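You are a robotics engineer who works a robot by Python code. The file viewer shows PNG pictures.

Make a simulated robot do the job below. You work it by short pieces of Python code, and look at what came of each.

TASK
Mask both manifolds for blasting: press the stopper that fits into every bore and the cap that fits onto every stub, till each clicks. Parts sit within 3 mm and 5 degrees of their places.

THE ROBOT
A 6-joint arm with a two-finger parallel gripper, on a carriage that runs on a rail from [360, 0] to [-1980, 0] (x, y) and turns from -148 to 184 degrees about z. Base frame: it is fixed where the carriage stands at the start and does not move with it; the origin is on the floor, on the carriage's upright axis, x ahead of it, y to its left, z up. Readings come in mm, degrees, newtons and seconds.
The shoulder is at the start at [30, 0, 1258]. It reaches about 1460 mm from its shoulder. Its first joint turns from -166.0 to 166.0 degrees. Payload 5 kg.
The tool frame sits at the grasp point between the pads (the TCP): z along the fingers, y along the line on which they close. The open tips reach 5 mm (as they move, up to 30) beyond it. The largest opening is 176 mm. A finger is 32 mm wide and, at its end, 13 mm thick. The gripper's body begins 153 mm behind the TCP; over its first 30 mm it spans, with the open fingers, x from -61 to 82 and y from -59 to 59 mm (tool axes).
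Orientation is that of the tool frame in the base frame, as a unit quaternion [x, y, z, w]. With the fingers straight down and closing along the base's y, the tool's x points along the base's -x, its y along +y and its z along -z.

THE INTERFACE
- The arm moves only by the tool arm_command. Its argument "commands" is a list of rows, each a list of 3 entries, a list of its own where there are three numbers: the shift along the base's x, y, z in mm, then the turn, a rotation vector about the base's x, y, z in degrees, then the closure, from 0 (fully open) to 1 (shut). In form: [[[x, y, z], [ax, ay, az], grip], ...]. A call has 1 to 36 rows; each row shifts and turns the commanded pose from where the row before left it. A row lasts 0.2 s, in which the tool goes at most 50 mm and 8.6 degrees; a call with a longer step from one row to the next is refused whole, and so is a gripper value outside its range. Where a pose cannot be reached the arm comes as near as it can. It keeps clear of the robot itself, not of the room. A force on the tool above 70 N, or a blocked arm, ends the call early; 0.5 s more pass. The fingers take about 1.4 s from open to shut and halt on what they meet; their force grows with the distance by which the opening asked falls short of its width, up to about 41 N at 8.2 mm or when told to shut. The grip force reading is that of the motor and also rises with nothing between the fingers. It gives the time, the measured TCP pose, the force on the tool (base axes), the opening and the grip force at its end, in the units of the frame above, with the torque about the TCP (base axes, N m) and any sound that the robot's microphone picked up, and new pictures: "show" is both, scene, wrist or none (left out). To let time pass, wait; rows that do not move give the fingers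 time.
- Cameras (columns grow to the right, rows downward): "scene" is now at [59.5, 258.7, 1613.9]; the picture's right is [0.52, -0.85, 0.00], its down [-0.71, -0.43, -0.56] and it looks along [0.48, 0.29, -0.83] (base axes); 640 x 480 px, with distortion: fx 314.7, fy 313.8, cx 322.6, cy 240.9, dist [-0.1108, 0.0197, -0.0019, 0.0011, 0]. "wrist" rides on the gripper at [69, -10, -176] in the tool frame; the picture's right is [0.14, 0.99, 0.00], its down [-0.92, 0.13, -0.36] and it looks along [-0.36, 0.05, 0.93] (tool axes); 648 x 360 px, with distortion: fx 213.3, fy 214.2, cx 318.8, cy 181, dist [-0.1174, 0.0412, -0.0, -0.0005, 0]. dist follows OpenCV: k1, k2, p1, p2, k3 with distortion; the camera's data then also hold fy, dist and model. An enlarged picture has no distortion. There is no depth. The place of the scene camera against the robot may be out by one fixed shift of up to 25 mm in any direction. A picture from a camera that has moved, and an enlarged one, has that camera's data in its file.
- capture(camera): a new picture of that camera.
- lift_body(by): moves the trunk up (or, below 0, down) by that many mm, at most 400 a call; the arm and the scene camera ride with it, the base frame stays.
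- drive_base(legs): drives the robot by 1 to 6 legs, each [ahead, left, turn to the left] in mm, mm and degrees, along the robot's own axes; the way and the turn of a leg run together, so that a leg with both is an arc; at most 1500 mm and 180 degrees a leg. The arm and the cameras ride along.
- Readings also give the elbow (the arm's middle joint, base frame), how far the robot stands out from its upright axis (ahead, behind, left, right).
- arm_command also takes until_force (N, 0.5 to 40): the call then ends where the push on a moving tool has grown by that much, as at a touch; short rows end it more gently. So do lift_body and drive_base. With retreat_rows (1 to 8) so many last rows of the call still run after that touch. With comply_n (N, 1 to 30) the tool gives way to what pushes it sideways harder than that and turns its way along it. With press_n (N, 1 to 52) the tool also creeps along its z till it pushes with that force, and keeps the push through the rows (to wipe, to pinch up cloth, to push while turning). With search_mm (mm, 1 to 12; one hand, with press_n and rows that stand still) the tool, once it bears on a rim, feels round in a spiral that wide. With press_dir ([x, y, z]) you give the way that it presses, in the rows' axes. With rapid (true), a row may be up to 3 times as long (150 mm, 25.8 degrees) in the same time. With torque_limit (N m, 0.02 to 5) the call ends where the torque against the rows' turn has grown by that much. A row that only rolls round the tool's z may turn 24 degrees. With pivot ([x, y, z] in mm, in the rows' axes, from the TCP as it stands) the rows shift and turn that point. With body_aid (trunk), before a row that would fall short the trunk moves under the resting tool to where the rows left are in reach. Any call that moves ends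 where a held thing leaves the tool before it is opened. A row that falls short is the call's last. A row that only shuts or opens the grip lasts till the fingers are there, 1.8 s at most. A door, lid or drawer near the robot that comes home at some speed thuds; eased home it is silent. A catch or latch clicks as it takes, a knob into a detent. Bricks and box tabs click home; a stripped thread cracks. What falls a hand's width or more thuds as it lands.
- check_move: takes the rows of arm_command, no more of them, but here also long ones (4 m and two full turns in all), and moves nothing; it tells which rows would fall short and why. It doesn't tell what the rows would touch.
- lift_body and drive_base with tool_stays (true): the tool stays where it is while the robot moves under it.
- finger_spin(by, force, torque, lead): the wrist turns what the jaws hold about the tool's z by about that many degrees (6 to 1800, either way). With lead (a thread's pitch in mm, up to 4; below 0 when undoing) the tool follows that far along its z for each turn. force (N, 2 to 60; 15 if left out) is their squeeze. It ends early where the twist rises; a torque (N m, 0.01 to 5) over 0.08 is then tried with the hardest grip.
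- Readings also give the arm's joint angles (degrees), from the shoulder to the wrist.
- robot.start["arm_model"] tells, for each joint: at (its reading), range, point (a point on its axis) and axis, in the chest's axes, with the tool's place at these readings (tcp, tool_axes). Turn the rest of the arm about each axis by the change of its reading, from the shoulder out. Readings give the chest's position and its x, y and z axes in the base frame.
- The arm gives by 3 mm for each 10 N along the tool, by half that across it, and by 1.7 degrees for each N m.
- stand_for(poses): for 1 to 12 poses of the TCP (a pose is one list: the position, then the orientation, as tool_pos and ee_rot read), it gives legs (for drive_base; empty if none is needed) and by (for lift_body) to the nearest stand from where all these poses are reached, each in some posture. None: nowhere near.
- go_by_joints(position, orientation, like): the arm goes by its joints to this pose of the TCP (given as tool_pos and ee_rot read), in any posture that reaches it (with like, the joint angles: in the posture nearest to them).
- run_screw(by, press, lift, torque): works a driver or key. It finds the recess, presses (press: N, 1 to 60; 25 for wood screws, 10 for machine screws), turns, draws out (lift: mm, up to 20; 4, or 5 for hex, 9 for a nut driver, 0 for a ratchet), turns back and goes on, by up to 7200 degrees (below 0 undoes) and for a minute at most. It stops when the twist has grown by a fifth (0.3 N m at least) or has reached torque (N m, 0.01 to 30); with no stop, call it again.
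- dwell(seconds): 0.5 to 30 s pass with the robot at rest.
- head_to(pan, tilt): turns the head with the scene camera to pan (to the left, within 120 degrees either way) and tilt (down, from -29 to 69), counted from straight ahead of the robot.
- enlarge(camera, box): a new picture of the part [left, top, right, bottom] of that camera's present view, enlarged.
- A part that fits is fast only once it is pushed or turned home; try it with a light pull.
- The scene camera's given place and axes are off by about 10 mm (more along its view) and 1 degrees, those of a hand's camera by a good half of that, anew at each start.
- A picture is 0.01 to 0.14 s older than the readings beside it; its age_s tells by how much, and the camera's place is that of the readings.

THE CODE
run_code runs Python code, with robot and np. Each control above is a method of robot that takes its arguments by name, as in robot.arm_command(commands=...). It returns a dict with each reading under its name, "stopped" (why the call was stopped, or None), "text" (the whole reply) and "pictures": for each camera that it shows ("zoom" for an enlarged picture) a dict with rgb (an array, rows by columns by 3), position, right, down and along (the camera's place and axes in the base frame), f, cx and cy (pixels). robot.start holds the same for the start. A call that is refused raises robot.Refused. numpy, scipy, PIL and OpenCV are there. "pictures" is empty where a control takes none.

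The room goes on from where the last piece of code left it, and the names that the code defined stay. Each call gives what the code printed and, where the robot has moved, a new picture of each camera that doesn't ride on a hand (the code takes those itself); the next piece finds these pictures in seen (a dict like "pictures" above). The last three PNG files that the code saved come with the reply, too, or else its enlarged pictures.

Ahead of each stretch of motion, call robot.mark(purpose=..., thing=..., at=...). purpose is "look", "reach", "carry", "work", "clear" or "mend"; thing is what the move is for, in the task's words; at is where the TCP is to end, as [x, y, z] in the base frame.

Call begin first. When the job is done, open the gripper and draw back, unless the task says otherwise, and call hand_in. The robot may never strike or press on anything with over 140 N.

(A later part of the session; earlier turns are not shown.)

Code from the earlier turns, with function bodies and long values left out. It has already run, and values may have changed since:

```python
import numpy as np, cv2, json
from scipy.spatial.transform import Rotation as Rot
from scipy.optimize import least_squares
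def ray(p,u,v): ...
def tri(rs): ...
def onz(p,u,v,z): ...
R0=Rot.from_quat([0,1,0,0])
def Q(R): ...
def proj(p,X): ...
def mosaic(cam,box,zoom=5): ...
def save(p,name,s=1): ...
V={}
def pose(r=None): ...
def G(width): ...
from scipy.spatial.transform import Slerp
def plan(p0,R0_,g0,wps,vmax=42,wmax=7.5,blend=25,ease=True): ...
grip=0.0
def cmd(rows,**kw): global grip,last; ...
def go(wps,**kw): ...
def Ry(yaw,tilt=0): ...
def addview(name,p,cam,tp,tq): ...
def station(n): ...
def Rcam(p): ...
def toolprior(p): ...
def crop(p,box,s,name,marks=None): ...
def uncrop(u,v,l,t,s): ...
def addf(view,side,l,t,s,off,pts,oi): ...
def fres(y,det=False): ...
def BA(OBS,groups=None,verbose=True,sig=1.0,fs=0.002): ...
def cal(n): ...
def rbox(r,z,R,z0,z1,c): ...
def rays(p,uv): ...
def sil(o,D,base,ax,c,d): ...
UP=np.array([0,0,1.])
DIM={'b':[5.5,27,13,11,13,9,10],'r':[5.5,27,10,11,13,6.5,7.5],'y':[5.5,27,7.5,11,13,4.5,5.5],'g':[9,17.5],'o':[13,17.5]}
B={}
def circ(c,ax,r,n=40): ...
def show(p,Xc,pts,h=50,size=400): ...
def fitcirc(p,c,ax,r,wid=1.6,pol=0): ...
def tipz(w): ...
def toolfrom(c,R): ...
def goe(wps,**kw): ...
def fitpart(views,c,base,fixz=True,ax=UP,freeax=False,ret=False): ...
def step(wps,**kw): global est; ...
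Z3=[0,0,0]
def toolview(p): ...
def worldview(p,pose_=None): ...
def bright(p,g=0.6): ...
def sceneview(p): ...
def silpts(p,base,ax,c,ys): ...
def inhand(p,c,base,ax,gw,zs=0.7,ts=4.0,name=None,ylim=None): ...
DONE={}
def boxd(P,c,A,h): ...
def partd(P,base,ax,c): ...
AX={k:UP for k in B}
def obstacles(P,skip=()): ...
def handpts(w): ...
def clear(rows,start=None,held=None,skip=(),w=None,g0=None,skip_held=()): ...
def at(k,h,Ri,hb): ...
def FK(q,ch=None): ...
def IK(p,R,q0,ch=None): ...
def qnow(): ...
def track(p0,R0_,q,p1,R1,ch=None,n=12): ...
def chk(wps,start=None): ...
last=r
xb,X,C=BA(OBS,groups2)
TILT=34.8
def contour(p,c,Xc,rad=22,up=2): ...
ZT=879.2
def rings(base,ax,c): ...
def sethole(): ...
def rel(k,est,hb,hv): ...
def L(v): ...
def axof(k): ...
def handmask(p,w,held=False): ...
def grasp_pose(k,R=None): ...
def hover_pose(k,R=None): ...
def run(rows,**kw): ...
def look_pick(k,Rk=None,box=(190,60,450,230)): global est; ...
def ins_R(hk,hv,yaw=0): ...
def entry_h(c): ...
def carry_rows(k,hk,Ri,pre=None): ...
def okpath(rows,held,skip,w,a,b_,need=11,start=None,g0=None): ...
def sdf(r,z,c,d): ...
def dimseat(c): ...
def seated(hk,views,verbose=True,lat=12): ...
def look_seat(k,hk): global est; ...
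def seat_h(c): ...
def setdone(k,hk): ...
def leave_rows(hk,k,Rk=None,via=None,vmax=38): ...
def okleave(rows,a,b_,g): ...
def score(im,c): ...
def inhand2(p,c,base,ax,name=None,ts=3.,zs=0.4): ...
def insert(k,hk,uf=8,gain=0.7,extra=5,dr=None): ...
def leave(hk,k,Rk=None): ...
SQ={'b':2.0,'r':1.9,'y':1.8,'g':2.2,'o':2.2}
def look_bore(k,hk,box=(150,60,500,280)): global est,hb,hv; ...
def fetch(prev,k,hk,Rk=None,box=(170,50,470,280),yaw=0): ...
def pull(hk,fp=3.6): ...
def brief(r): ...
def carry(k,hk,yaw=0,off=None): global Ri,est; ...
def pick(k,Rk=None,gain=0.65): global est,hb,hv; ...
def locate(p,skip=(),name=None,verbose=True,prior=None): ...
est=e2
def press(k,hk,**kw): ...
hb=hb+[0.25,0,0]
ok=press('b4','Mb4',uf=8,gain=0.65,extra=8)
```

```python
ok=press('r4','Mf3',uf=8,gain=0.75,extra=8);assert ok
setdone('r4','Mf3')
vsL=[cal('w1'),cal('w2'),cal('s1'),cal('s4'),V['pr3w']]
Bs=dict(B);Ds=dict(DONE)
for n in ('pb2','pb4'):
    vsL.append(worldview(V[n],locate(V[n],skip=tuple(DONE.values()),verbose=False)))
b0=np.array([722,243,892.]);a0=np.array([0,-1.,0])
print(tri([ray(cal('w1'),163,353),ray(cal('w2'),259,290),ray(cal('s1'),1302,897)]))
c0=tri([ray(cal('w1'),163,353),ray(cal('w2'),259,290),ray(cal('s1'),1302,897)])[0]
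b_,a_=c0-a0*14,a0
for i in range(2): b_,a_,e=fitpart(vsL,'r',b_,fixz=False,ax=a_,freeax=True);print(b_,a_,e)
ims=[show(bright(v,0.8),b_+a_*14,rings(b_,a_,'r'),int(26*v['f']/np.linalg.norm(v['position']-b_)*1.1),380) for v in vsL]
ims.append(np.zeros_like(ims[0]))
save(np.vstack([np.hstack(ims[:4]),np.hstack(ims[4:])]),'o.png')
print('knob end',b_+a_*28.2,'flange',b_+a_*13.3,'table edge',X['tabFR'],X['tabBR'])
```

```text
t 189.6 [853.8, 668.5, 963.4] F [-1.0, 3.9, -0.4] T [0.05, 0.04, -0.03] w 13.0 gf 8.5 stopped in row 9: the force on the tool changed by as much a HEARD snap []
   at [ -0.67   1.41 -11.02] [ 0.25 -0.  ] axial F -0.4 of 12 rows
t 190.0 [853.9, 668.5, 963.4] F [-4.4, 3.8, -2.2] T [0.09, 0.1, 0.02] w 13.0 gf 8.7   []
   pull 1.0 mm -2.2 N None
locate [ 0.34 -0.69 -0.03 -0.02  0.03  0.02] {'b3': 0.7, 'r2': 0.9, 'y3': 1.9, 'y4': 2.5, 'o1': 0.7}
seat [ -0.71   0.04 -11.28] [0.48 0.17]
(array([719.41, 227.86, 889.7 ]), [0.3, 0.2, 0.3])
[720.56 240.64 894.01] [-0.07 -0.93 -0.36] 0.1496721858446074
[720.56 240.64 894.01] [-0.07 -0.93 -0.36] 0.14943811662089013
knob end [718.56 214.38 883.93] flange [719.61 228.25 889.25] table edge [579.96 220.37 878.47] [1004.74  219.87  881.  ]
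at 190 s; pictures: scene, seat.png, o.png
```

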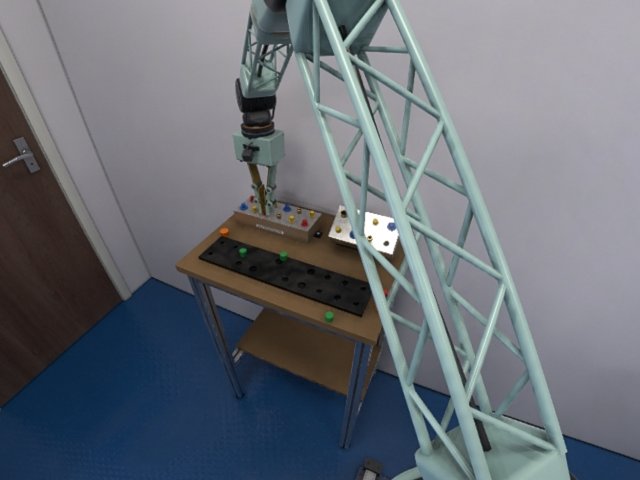

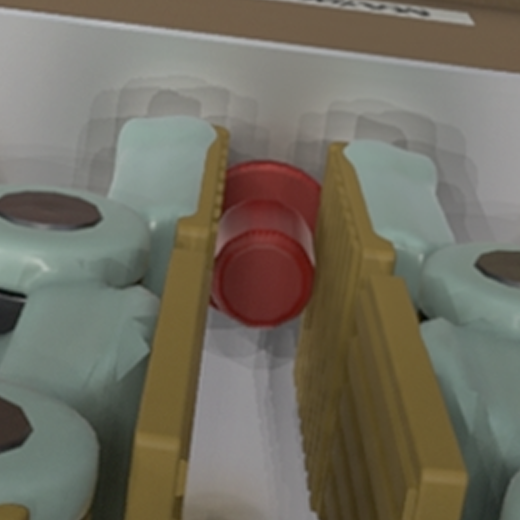

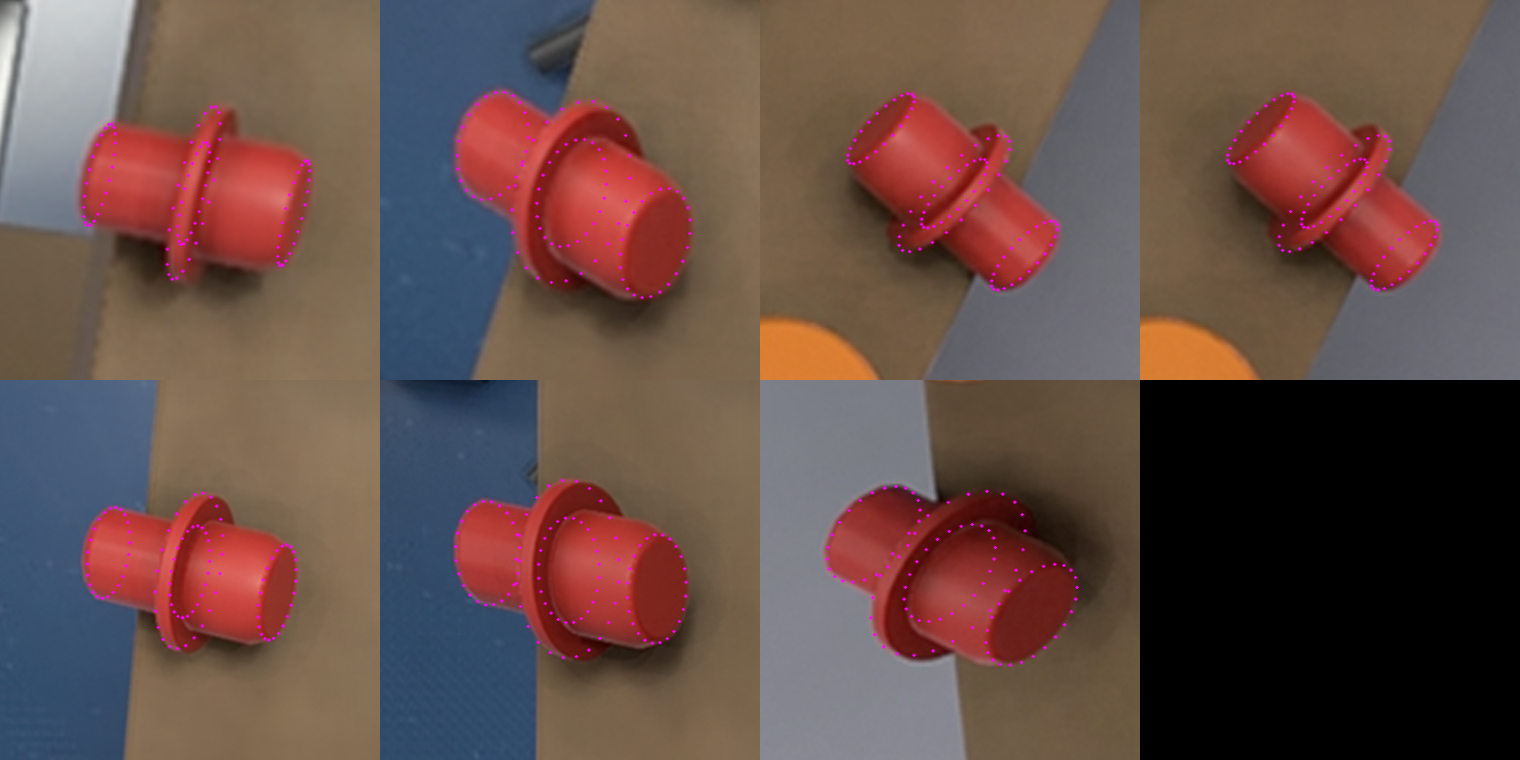

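```python
B['rL']=b_.copy();AX['rL']=a_.copy()
def frameL(axis,alpha=0):
    z=-axis/np.linalg.norm(axis);y=np.cross(z,UP);y/=np.linalg.norm(y);x=np.cross(y,z)
    R=Rot.from_matrix(np.array([x,y,z]).T)
    return Rot.from_rotvec(-y*alpha,degrees=True)*R
RL=frameL(AX['rL']);print(RL.as_matrix())
hbL=np.array([-11.2,0,15.7+tipz(25)])
PL=B['rL']-RL.apply(hbL);PLh=PL+RL.apply([5,0,-22]);print(PL,PLh)
# the arm model in the turned chest
Rc=Rot.from_euler('z',44.8,degrees=True);chest=np.array([229.7,-0.5,1110.7])
def IKw(p,R,q0): return IK(Rc.inv().apply(p-chest),Rc.inv()*R,q0,np.zeros(3))
def jtrack(rows,q,start):
    p,R=start;Qs=[]
    for dp,dr,g in rows:
        p=p+dp;R=Rot.from_rotvec(dr,degrees=True)*R;q=IKw(p,R,q);Qs.append(q)
    return np.array(Qs)
p,R=est;g0=G(22);g1=G(24);sl=Slerp([0,1],Rot.concatenate([R,RL]))
print(np.degrees((RL*R.inv()).magnitude()))
wps=[(p+[0,0,32],R,g0),([800,470,1010],sl(0.3),g1),([735,250,985],sl(0.66),g1),(PLh+RL.apply([14,0,-25]),sl(0.97),g1),(PLh,RL,g1)]
rows=plan(p,R,g0,wps,vmax=42,wmax=8,blend=25)
print(len(rows),clear(rows,g0=g0));Qs=jtrack(rows,qnow(),est);print(Qs[::2].round());print(Qs[-1])
print(robot.check_move(commands=rows)['text'])
for yaw in (-90,-60,0):
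    RiL=Ry(yaw,TILT);PiL=at('Nf4',4,RiL,hbL);sl2=Slerp([0,1],Rot.concatenate([RL,RiL]))
    w2=[(PL+[0,-3,30],RL,g1),(PL+[40,0,100],sl2(0.55),g1),(at('Nf4',30,RiL,hbL),sl2(0.97),g1),(PiL,RiL,g1)]
    r2_=plan(PL,RL,g1,w2,vmax=40,wmax=8);Q2=jtrack(r2_,Qs[-1],(PL,RL));print(yaw,len(r2_));print(Q2[::2].round(),Q2[-1])
```

```text
[[-0.03  1.    0.07]
 [-0.36 -0.08  0.93]
 [ 0.93  0.    0.36]]
[717.05 194.46 888.27] [715.35 172.19 885.07]
134.3433174311884
20 [(('hand', 'r4'), (5.0, 0)), (('hand', 'M1'), (11.3, 0)), (('hand', 'rL'), (11.7, 19)), (('hand', 'table'), (11.8, 19)), (('hand', 'stubMf4'), (13.8, 0)), (('hand', 'y2'), (13.8, 0))]
[[ -2.  43.  82.   0.  55.  47.]
 [  4.  38.  91.  14.  52.  37.]
 [ 13.  35. 102.  33.  51.  22.]
 [ 23.  34. 111.  48.  56.   7.]
 [ 33.  36. 118.  58.  63.  -4.]
 [ 43.  41. 124.  62.  72. -13.]
 [ 52.  48. 128.  63.  80. -18.]
 [ 59.  58. 129.  64.  87. -23.]
 [ 64.  68. 129.  64.  94. -25.]
 [ 66.  77. 129.  65. 100. -26.]]
[ 64.57  77.74 129.56  66.85 101.76 -26.86]
every row is in reach
-90 17
[[  62.   76.  132.   69.  103.  -27.]
 [  64.   67.  138.   75.   93.  -27.]
 [  65.   56.  144.   83.   82.  -28.]
 [  62.   44.  149.   93.   71.  -28.]
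 [  57.   32.  152.  105.   59.  -28.]
 [  44.   23.  153.  124.   44.  -31.]
 [  28.   19.  150.  155.   27.  -46.]
 [  13.   19.  144.  219.   19.  -99.]
 [  10.   23.  141.  237.   23. -115.]] [   9.99   22.63  140.77  236.62   22.97 -114.69]
-60 19
[[  62.   76.  132.   69.  103.  -28.]
 [  64.   67.  136.   72.   94.  -27.]
 [  64.   57.  139.   77.   83.  -28.]
 [  63.   46.  143.   83.   72.  -29.]
 [  59.   36.  146.   89.   60.  -30.]
 [  52.   26.  147.   98.   47.  -32.]
 [  40.   20.  148.  116.   32.  -40.]
 [  26.   18.  146.  152.   18.  -67.]
 [  13.   19.  143.  223.   18. -132.]
 [  10.   23.  141.  235.   23. -143.]] [   9.82   22.78  141.42  235.3    23.45 -143.08]
0 23
[[ 62.  76. 132.  69. 103. -28.]
 [ 63.  68. 132.  68.  96. -28.]
 [ 62.  59. 132.  67.  87. -28.]
 [ 61.  51. 132.  67.  78. -30.]
 [ 58.  42. 133.  66.  69. -31.]
 [ 55.  34. 134.  65.  59. -32.]
 [ 50.  27. 135.  65.  48. -34.]
 [ 42.  22. 137.  68.  34. -37.]
 [ 33.  18. 139.  74.  19. -42.]
 [ 23.  17. 141. 116.   4. -84.]
 [ 14.  19. 142.  54. -15. -22.]
 [ 10.  23. 143.  52. -24. -21.]] [ 10.47  22.74 142.6   52.36 -23.98 -20.54]
at 190 s; pictures: scene
```

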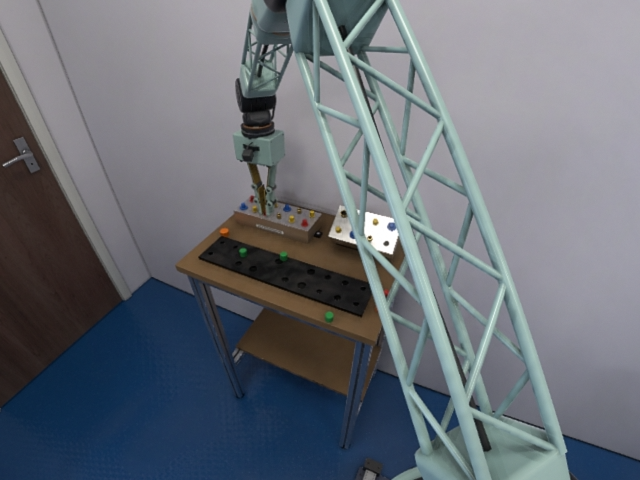

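```python
for uv in [(2,447),(90,494),(1216,1125),(1425,1238)]: print(onz(cal('s1'),*uv,0))
S=robot.start['pictures']['scene']
for uv in [(215,181),(420,285),(520,337),(630,393)]: print(onz(S,*uv,0))
print(last['elbow'],last['stands out'],last['joint angles'])
Se=mosaic('scene',[200,0,420,150],3);save(Se,'o.png',1.5)
print(proj(Se,np.array(last['elbow']))*1.5,np.linalg.norm(np.array(last['elbow'])-Se['position']),Se['f']*1.5)
w=robot.capture(camera='wrist');save(w['pictures']['wrist'],'w.png',2)
```

```text
[1017.34 1638.19    0.  ]
[1019.43 1510.43    0.  ]
[1015.66  179.38    0.  ]
[1018.5   -13.74    0.  ]
[1021.6  1761.36   -0.  ]
[1014.2   192.21    0.  ]
[1003.7  -402.51    0.  ]
[  997.92 -1013.32     0.  ]
[583.1, 377.1, 1544.4] [985.0, 1825.0, 1816.0, 350.0] [-2.0, 44.1, 0.0, 83.1, 0.4, 53.3, 46.9]
[[ 564.52 -239.58]] 455.5954674928187 1416.1499999999999
at 190 s; pictures: o.png, w.png
```

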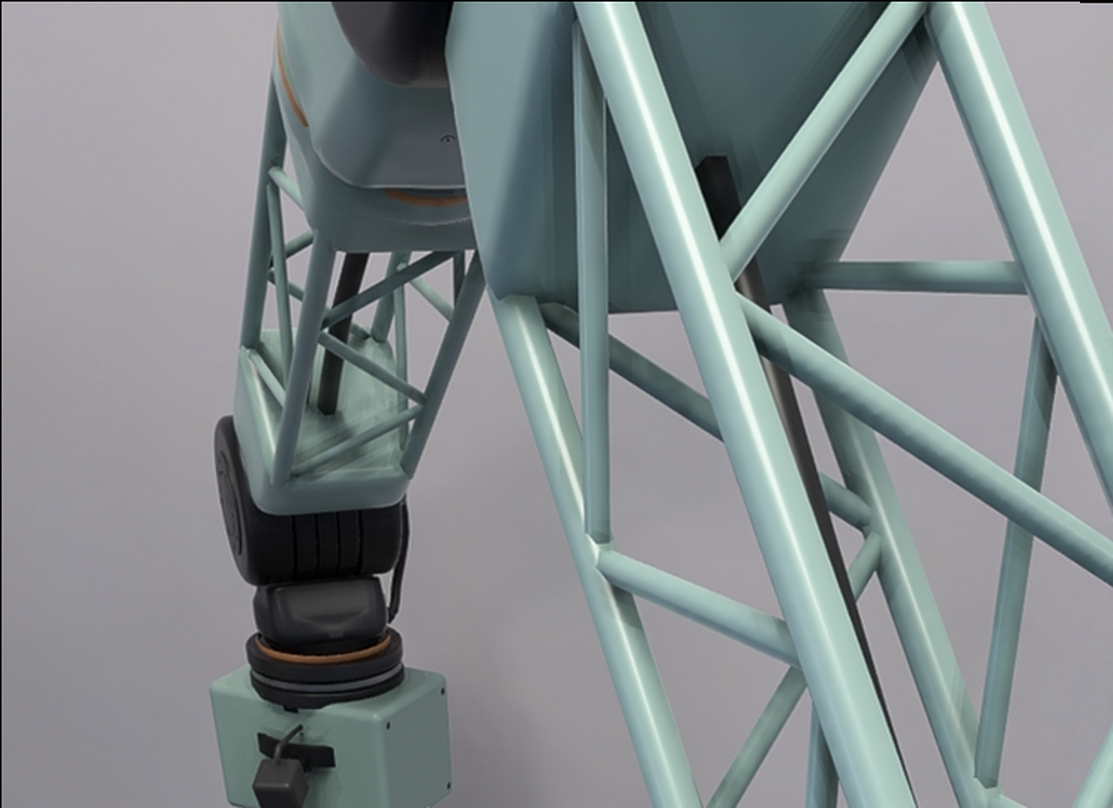

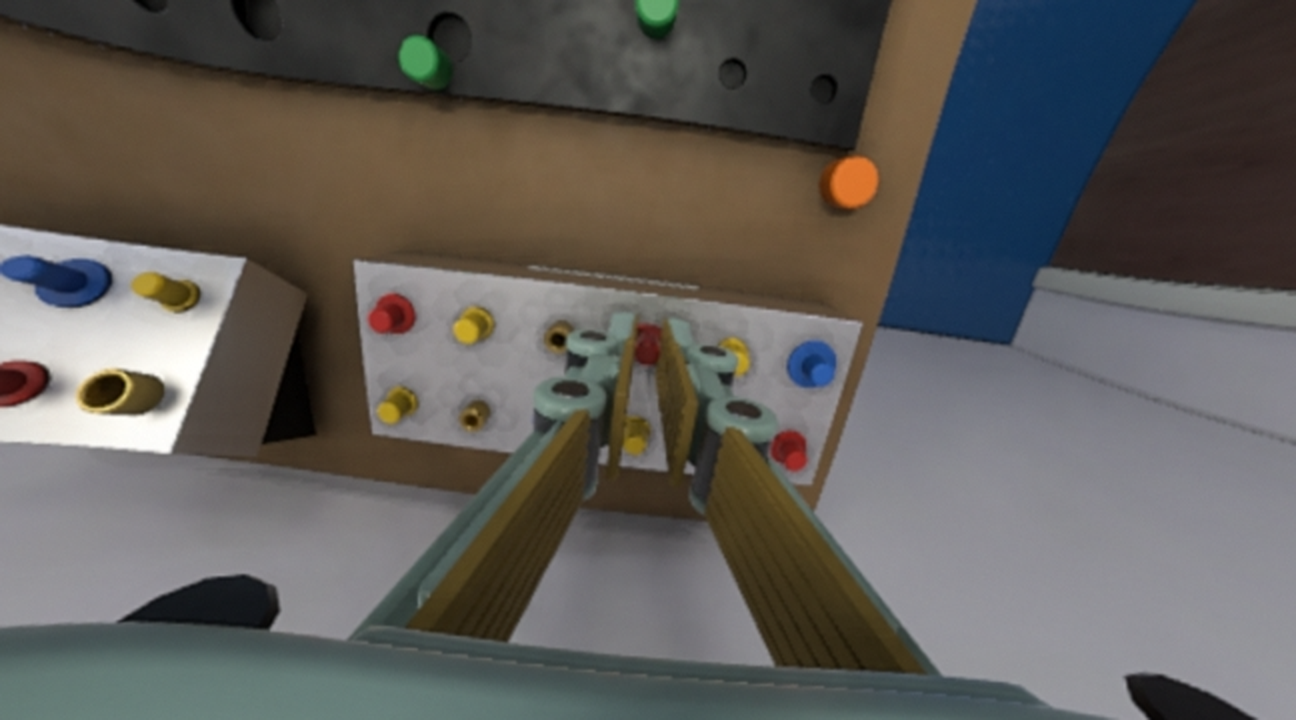

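```python
chest=np.array([139.7,-0.5,1110.7])
qL=IKw(PL,RL,Qs[-1]);print(qL)
for yaw in (-45,0,20,45):
    RiL=Ry(yaw,TILT);PiL=at('Nf4',4,RiL,hbL)
    for Rm,Pm in ((Ry(yaw*0.5-20,8),[790,250,1000]),):
        s1_=Slerp([0,1],Rot.concatenate([RL,Rm]))
        w2=[(PL+[0,-3,28],RL,g1),([750,205,965],s1_(0.45),g1),(Pm,Rm,g1),(at('Nf4',30,RiL,hbL),Ry(yaw,TILT-3),g1),(PiL,RiL,g1)]
        r2_=plan(PL,RL,g1,w2,vmax=40,wmax=8);Q2=jtrack(r2_,qL,(PL,RL));print(yaw,len(r2_),'max step',np.abs(np.diff(Q2,axis=0)).max(0).round());print(Q2[::3].round(),Q2[-1])
q=np.array([0,40,80,0,50,45.])
for P,Rr in [([904,711,1000],R0),([904,711,960],R0),([757,770,912],R0),([592,339,912],R0),([672,234,912],Ry(90)),(at('Nb1',0,Ry(0,TILT),np.array([0,0,33.])),Ry(0,TILT)),(at('Nf3',0,Ry(0,TILT),np.array([0,0,33.])),Ry(0,TILT))]:
    print(np.array(P),IKw(np.array(P,float),Rr,q))
```

```text
[ 59.14  75.2  121.22  74.4  107.29 -16.95]
-45 22 max step [ 4.  5.  4. 50.  8. 52.]
[[  59.   74.  122.   74.  107.  -16.]
 [  60.   61.  123.   73.   92.  -12.]
 [  57.   48.  123.   69.   75.   -7.]
 [  50.   36.  122.   62.   58.    1.]
 [  40.   29.  121.   47.   41.   17.]
 [  28.   25.  120.   13.   29.   50.]
 [  19.   23.  127.  -41.   14.  108.]
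 [  15.   26.  133. -121.   19.  193.]] [  15.36   26.23  132.77 -121.19   19.15  192.52]
0 24 max step [ 4.  4.  3. 39.  6. 36.]
[[ 59.  74. 122.  74. 107. -16.]
 [ 59.  62. 121.  70.  94. -14.]
 [ 57.  50. 119.  65.  80. -10.]
 [ 51.  40. 118.  57.  65.  -6.]
 [ 43.  32. 118.  45.  50.   2.]
 [ 32.  26. 118.  24.  35.  20.]
 [ 22.  24. 121. -13.  24.  51.]
 [ 17.  23. 131. -96.  14. 122.]] [  15.96   26.11  133.57 -123.74   19.34  149.63]
20 25 max step [ 4.  4.  3. 33.  5. 28.]
[[  59.   74.  122.   74.  107.  -16.]
 [  59.   62.  120.   69.   95.  -14.]
 [  56.   51.  117.   63.   81.  -12.]
 [  51.   41.  116.   54.   67.   -9.]
 [  43.   33.  116.   43.   52.   -3.]
 [  33.   27.  117.   24.   38.   11.]
 [  22.   24.  120.  -10.   26.   38.]
 [  18.   23.  129.  -64.   14.   77.]
 [  16.   26.  134. -124.   19.  130.]] [  16.35   26.02  133.72 -124.44   19.25  129.98]
45 27 max step [ 4.  4.  2. 26.  5. 20.]
[[ 59.  74. 122.  74. 107. -16.]
 [ 59.  63. 119.  68.  96. -15.]
 [ 56.  53. 115.  61.  84. -14.]
 [ 51.  43. 113.  52.  72. -13.]
 [ 43.  35. 113.  42.  58. -10.]
 [ 34.  29. 115.  26.  43.  -1.]
 [ 24.  25. 119.  -3.  30.  22.]
 [ 19.  23. 125. -33.  19.  34.]
 [ 17.  23. 132. -99.  14.  81.]] [  16.84   25.87  133.68 -124.75   19.01  104.82]
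[ 904  711 1000] [ 1.9  54.7  55.   -0.01 70.29 42.9 ]
[904 711 960] [ 1.9  56.03 57.08 -0.01 66.89 42.9 ]
[757 770 912] [-6.71 52.44 71.58 -0.01 55.98 51.51]
[592 339 912] [  8.34  26.64 133.2   -0.01  20.16  36.47]
[672 234 912] [ 22.13  27.47 131.04  -0.01  21.49 -67.32]
[878.96 421.09 996.8 ] [  7.62  31.03 116.71 -81.17  20.43 112.5 ]
[835.56 325.11 967.86] [ 12.65  28.67 128.89  66.32 -19.37 -37.77]
at 190 s; pictures: none, as the robot has not moved
```

```python
robot.mark(purpose='clear',thing='red stopper',at=L(est[0]+[0,0,42]))
r=cmd([[Z3,Z3,G(22)]]);assert not r.get('heard')
r=cmd([[[0,0,14],Z3,G(22)],[[0,0,20],Z3,G(22)],[[0,0,10],Z3,G(22)]]);assert not r.get('heard')
robot.mark(purpose='reach',thing='lying red stopper',at=L(PL))
r=robot.drive_base(legs=[[-63.9,63.4,0]]);last=r;print(r['text'])
```

```text
t 191.4 [853.8, 668.7, 963.5] F [0.6, -0.6, 0.2] T [0.03, 0.04, 0.01] w 22.6 gf 0.0   []
t 192.5 [854.2, 665.8, 1009.8] F [0.4, 0.0, 0.4] T [-0.02, 0.0, -0.02] w 22.6 gf 0.0   []
time: 193.9
tool_pos: [763.3, 665.4, 1008.3]
ee_rot: [0.002, 1.0, -0.001, -0.003]
wrist_force: [0.5, 0.4, 0.2]
torque: [-0.02, 0.0, 0.04]
grip_width: 22.6
gripper_force: 0.0
joint angles: [-2.1, 41.9, 0.0, 81.7, 0.2, 56.6, 46.9]
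elbow: [479.0, 363.3, 1563.1]
trunk travel left (down, up): [-77.0, 273.0]
robot x, y, heading: [140.2, 4.0, 44.7]
stands out: [983.0, 1761.0, 1752.0, 413.0]
chest position: [139.9, -0.5, 1110.2]
chest axes: [[0.7094, 0.7048, -0.0001], [-0.7048, 0.7094, 0.0], [0.0, 0.0001, 1.0]]
head pan, tilt: [-21.0, 39.1]
at 194 s; pictures: scene
```

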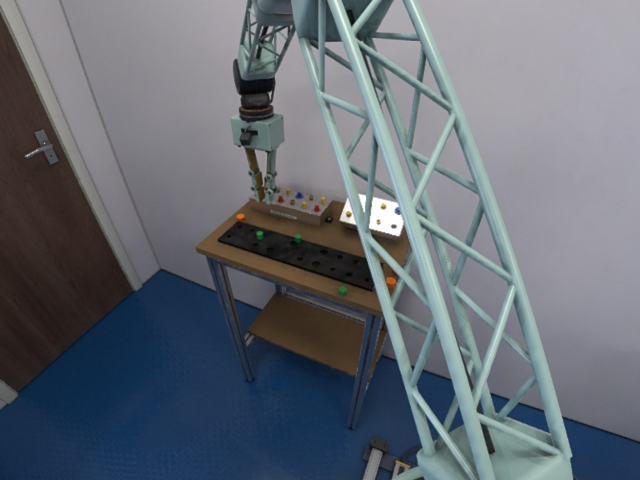

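```python
est=pose();p,R=est;sl=Slerp([0,1],Rot.concatenate([R,RL]))
PLh=PL+RL.apply([6,0,-24])
wps=[([740,430,1005],sl(0.33),G(22)),([722,235,975],sl(0.68),G(25)),(PLh+RL.apply([14,0,-25]),sl(0.97),G(25)),(PLh,RL,G(25))]
rows=plan(p,R,grip,wps,vmax=42,wmax=8,blend=25)
cl=clear(rows);print(len(rows),cl);assert cl[0][1][0]>8
r=run(rows);print(r['joint angles'],r['elbow'],r['stands out'])
V['pL']=mosaic('wrist',[150,60,500,260],4)
save(V['pL'],'o.png')
```

```text
19 [(('hand', 'rL'), (13.6, 18)), (('hand', 'table'), (13.9, 18)), (('hand', 'o2'), (21.1, 14)), (('hand', 'mat'), (54.6, 13)), (('hand', 'g2'), (64.6, 3)), (('hand', 'M1'), (71.4, 0))]
t 198.2 [717.1, 170.3, 884.1] F [0.2, 0.5, -0.7] T [0.15, 0.0, -0.07] w 24.8 gf 0.0   []
[61.6, 75.4, 0.0, 120.5, 72.6, 107.0, -16.1] [772.1, -161.6, 1230.6] [571.0, 1761.0, 1752.0, 655.0]
at 198 s; pictures: scene, o.png
```

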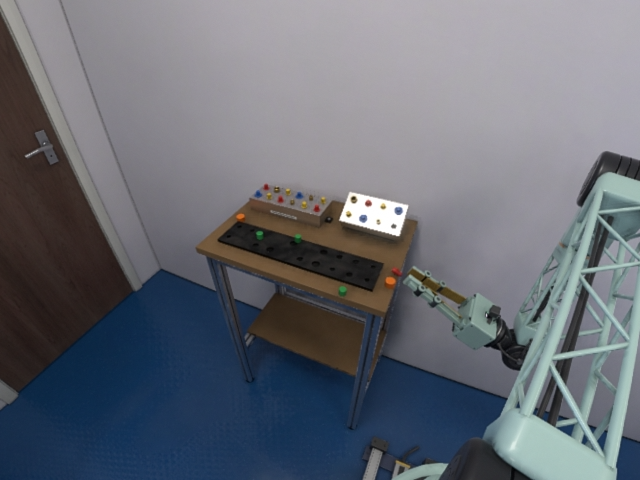

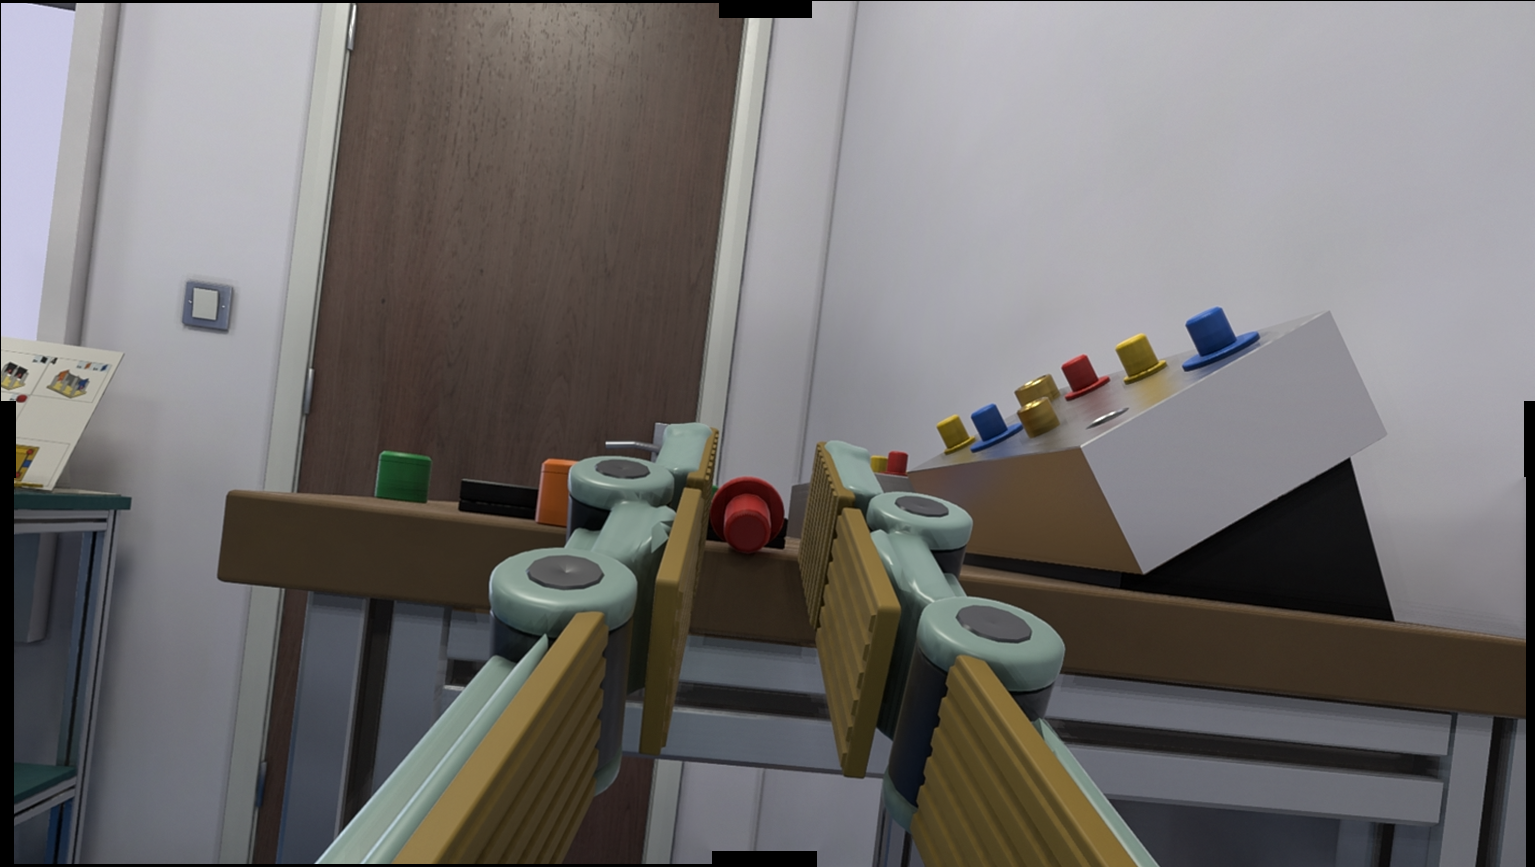

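```python
est=locate(V['pL'])
print('hand off (tool axes)',RL.inv().apply(est[0]-PLh),(est[1]*RL.inv()).as_rotvec(degrees=True))
zL=mosaic('wrist',[270,145,378,205],6);q=worldview(zL,est)
bb,aa,e=fitpart([q],'r',B['rL'],fixz=True,ax=AX['rL']);print(RL.inv().apply(bb-B['rL']),e)
bb2,aa2,e=fitpart(vsL+[q,q],'r',B['rL'],fixz=False,ax=AX['rL'],freeax=True);print(RL.inv().apply(bb2-B['rL']),aa2,e)
edge=np.array([[x_,220.2,ZT] for x_ in np.arange(690,750,1.5)])
save(np.hstack([show(bright(q),B['rL']+AX['rL']*20,None,120,600),show(bright(q),B['rL']+AX['rL']*20,np.vstack([rings(B['rL'],AX['rL'],'r'),edge]),120,600)]),'o.png')
q4=worldview(V['pL'],est)
pts=np.array([X[k] for k in('NFR','NBR','NFL','MFR','tabFR','matFR')]);print(proj(q4,pts))
Sz=mosaic('scene',[370,250,476,330],6);save(Sz,'o2.png',1.5)
```

```text
locate [ 0.21 -0.11 -0.59 -0.04  0.04 -0.01] {'b1': 2.7, 'b2': 3.6, 'r3': 2.4, 'y5': 2.4, 'y6': 2.2}
hand off (tool axes) [-1.51  1.79 -0.04] [ 0.09  0.15 -0.3 ]
[ 0.55  0.68 -0.  ] 0.13778659806405674
[0.12 0.08 0.07] [-0.07 -0.93 -0.36] 0.20275904254442495
[[1080.49  447.54]
 [1325.52  309.84]
 [ 906.04  472.11]
 [ 865.33  471.48]
 [ 223.69  492.48]
 [ 458.66  485.05]]
at 198 s; pictures: o.png, o2.png
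```

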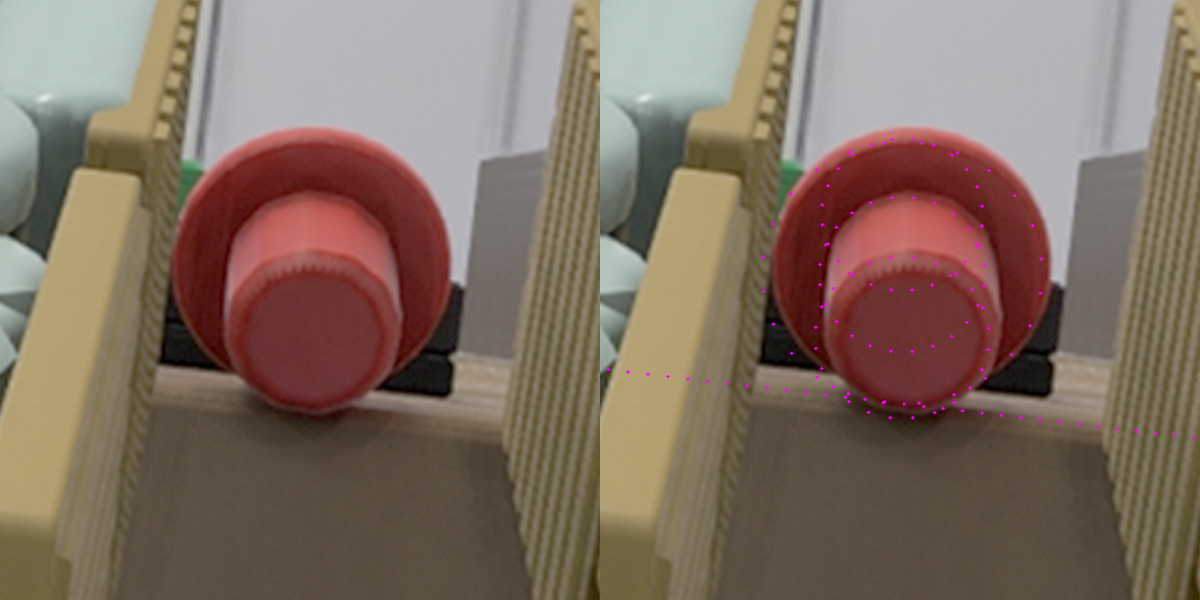

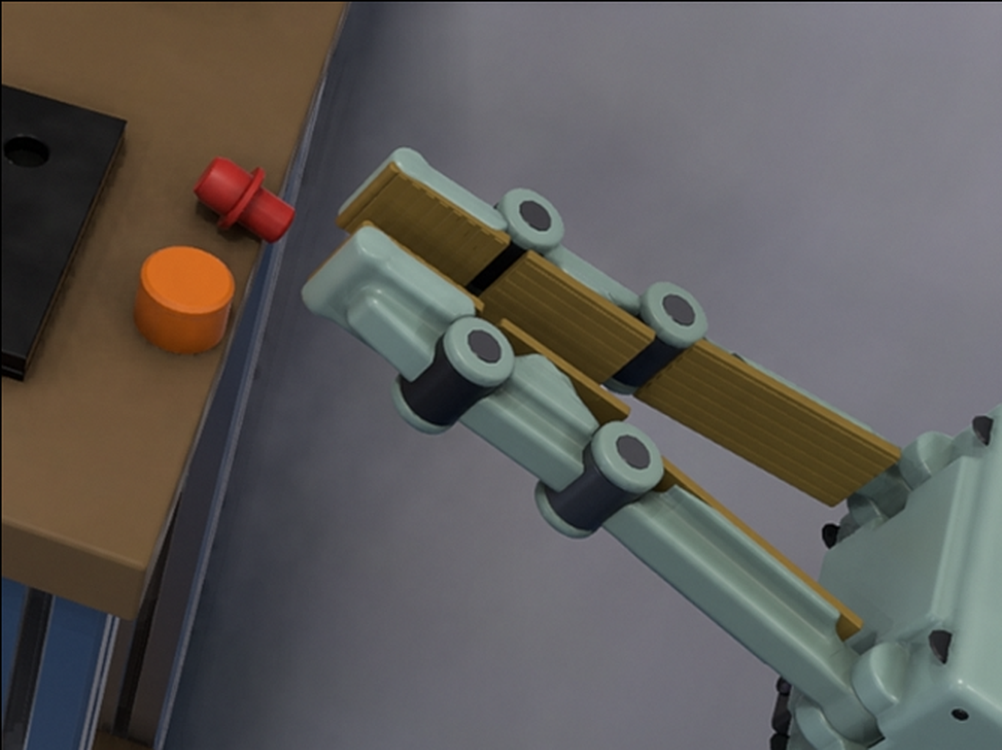

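```python
B['rL']=bb.copy();PL=B['rL']-RL.apply(hbL)
d=RL.inv().apply(PL-est[0]);print(d)
g=grip
rows=[[L(RL.apply([0,d[1]*0.7,7])),Z3,g],[L(RL.apply([0,0,7])),Z3,g],[L(RL.apply([-0.5,0,6])),Z3,g],[L(RL.apply([-1,0,d[2]-20])),Z3,g]]
rest=d[0]+1.5+0.3
rows+=[[L(RL.apply([rest/2,0,0])),Z3,g]]*2
r=run(rows,until_force=2.5)
def lookL():
    global est
    p=mosaic('wrist',[150,100,500,230],4);est=locate(p)
    z=mosaic('wrist',[270,145,378,205],6);q=worldview(z,est)
    bb,aa,e=fitpart([q],'r',B['rL'],fixz=True,ax=AX['rL'])
    print('stopper base in tool',est[1].inv().apply(bb-est[0]),'axis',est[1].inv().apply(aa),'fit',e,'shift',RL.inv().apply(bb-B['rL']))
    save(np.hstack([show(bright(q),bb+aa*20,None,130,600),show(bright(q),bb+aa*20,rings(bb,aa,'r'),130,600)]),'o.png')
    Sz=mosaic('scene',[370,250,476,330],6);crop(Sz,[60,40,360,265],3,'o2.png')
    return bb,aa
bb,aa=lookL()
```

```text
[-3.94 -1.11 24.04]
t 199.8 [716.3, 195.9, 889.2] F [0.3, 0.1, -0.6] T [0.02, 0.0, -0.01] w 24.8 gf 0.0   []
locate [ 0.49 -1.23  0.09 -0.12  0.05  0.  ] {'b1': 2.1, 'b2': 3.2, 'r2': 0.9, 'r3': 2.1, 'y5': 2.7, 'y6': 2.3}
stopper base in tool [-11.6    0.06  44.97] axis [-0.08  0.08 -0.99] fit 0.23348756128776837 shift [ 0.71 -1.03 -0.07]
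at 200 s; pictures: scene, o.png, o2.png
```

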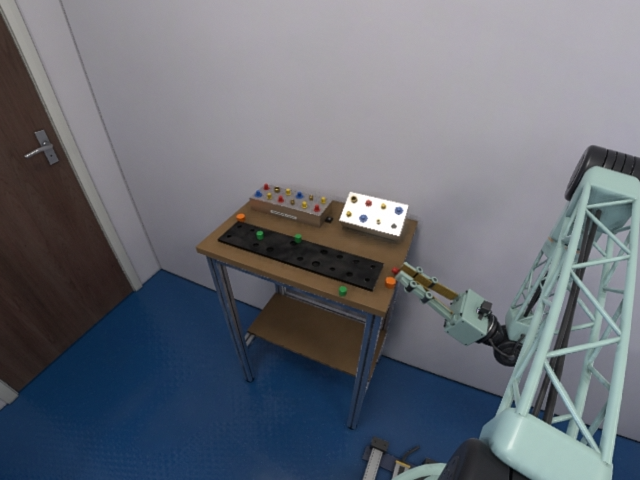

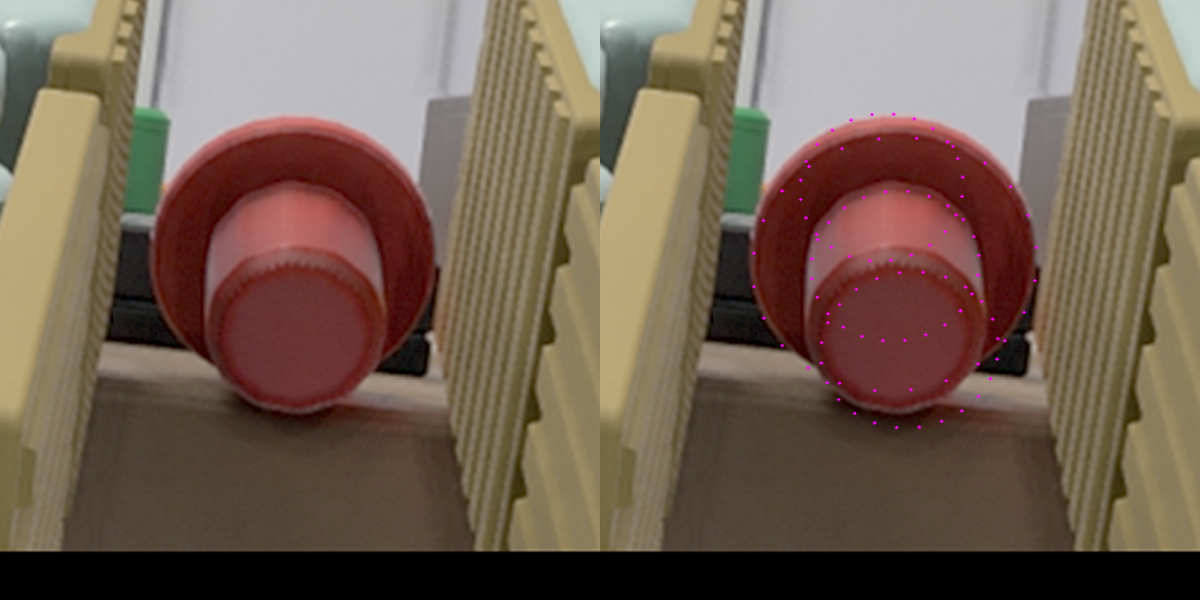

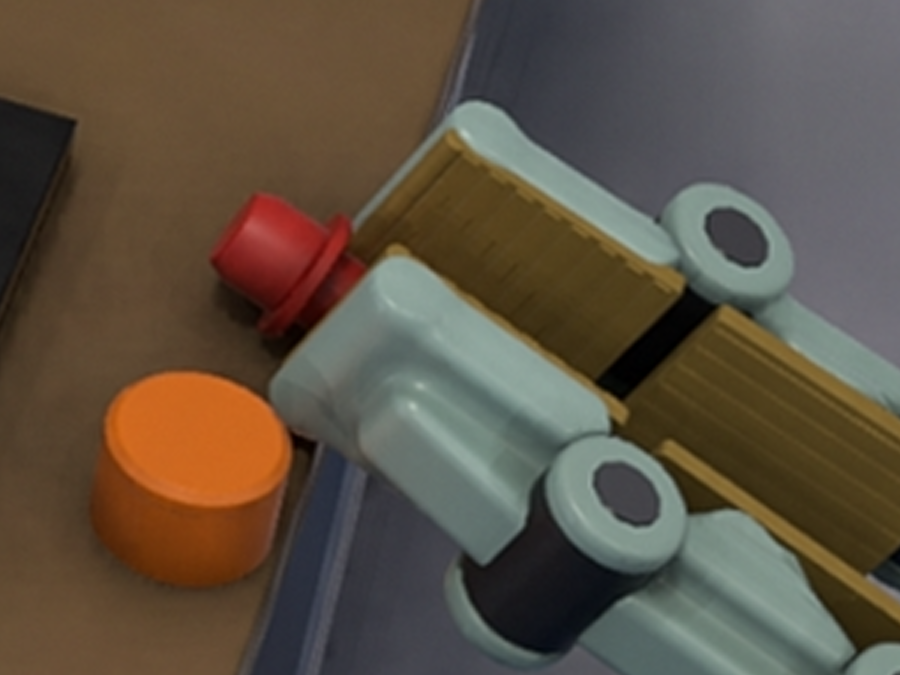

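```python
def fitfix(q,c,base,ax):
    uv=contour(q,c,base+ax*18);D=rays(q,uv);keep=np.abs(sil(q['position'],D,base,ax,c,DIM[c]))<2.5;D=D[keep]
    a=RL.apply([1,0,0]);b=RL.apply([0,1,0])
    s=least_squares(lambda y:sil(q['position'],D,base+a*(y[0]-1)+b*(y[1]-1),ax,c,DIM[c]),[1.,1.],loss='soft_l1',f_scale=0.2,diff_step=1e-2)
    return base+a*(s.x[0]-1)+b*(s.x[1]-1),float(np.median(np.abs(s.fun)))
z=mosaic('wrist',[270,150,378,210],6);q=worldview(z,est)
bb,e=fitfix(q,'r',B['rL'],AX['rL']);aa=AX['rL']
print(est[1].inv().apply(bb-est[0]),est[1].inv().apply(aa),e)
qt=toolview(z);padedge=np.array([[-16,s_*12.6,z_] for s_ in(-1,1) for z_ in np.arange(10,30,1.)])
im=show(bright(q),bb+aa*20,np.vstack([rings(bb,aa,'r'),est[0]+est[1].apply(padedge)]),130,700)
save(im,'o.png')
```

```text
[-12.41   0.99  45.05] [-0.    0.01 -1.  ] 0.2789231668187381
at 200 s; pictures: o.png
```

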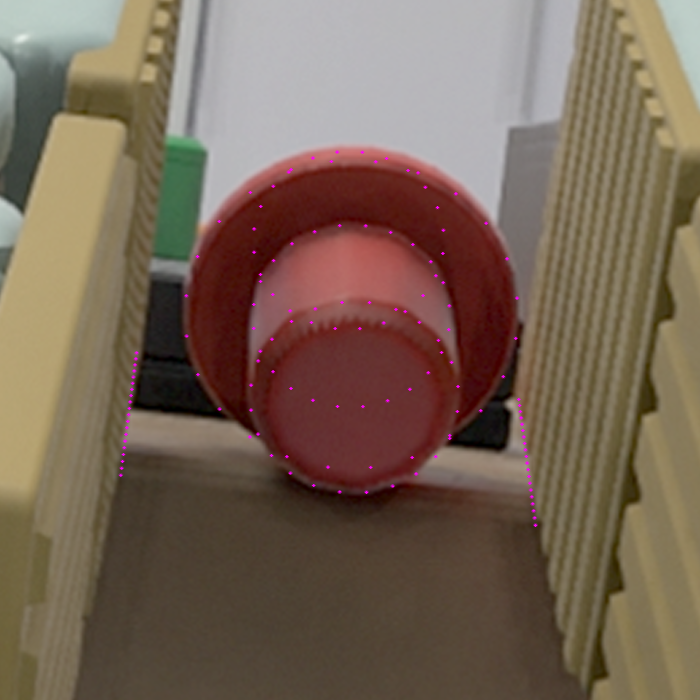

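```python
B['rL']=bb.copy()
r=cmd([[L(RL.apply([-0.9,0.35,0])),Z3,grip]]*2,until_force=2.5)
def lookL():
    global est
    p=mosaic('wrist',[150,100,500,230],4);est=locate(p,verbose=False)
    z=mosaic('wrist',[270,150,378,210],6);V['zL']=z;q=worldview(z,est)
    bb,e=fitfix(q,'r',B['rL'],AX['rL']);aa=AX['rL']
    print('base in tool',est[1].inv().apply(bb-est[0]),est[1].inv().apply(aa),e,'shift',RL.inv().apply(bb-B['rL']))
    save(np.hstack([show(bright(q),bb+aa*20,None,130,600),show(bright(q),bb+aa*20,rings(bb,aa,'r'),130,600)]),'o.png')
    return bb
bb=lookL()
```

```text
t 200.6 [715.7, 195.4, 889.3] F [-0.2, -0.2, -0.7] T [0.05, 0.02, 0.0] w 24.8 gf 0.1   []
base in tool [-10.28   1.03  45.29] [ 0.    0.01 -1.  ] 0.30919087692142605 shift [ 0.2  -0.08 -0.  ]
at 201 s; pictures: scene, o.png
```

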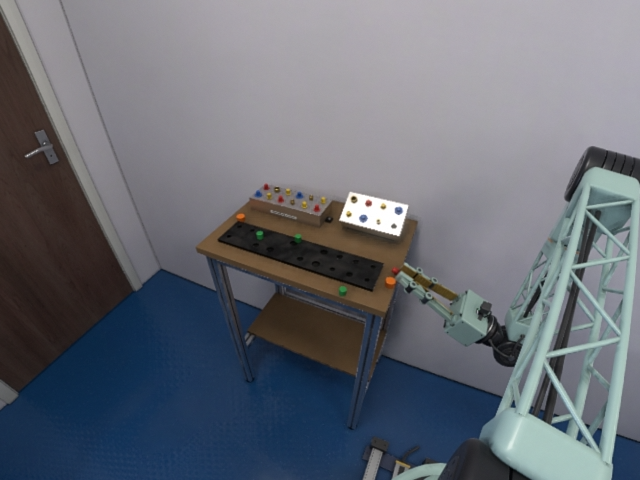

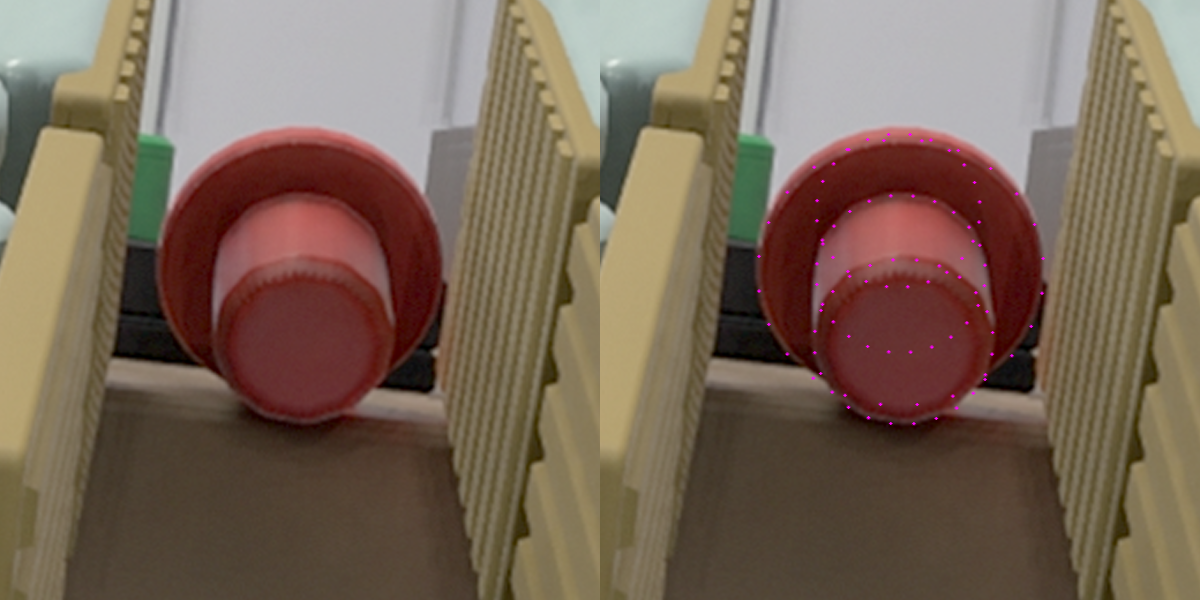

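```python
B['rL']=bb.copy()
r=cmd([[Z3,Z3,G(10.4)]])
bb=lookL()
b0=est[1].inv().apply(bb-est[0]);b0[1]=0;v0=est[1].inv().apply(AX['rL']);v0[1]=0;v0/=np.linalg.norm(v0)
b2_,v2_=inhand2(V['zL'],'r',b0,v0,'o3.png')
Sz=mosaic('scene',[370,250,476,330],6);crop(Sz,[60,40,360,265],3,'o2.png')
```

```text
t 201.2 [715.6, 195.4, 889.3] F [0.3, 0.1, -0.9] T [-0.01, 0.04, 0.01] w 12.7 gf 7.1   []
base in tool [-11.28   0.87  46.71] [ 0.    0.01 -1.  ] 0.8472980536247707 shift [-0.82 -1.16 -0.  ]
inhand2 d [ 0.72 -0.12  0.37] res [ 0.53  0.94 -1.5 ] base [-10.69   0.    46.58] tilt 0.6
at 201 s; pictures: scene, o.png, o3.png, o2.png
```

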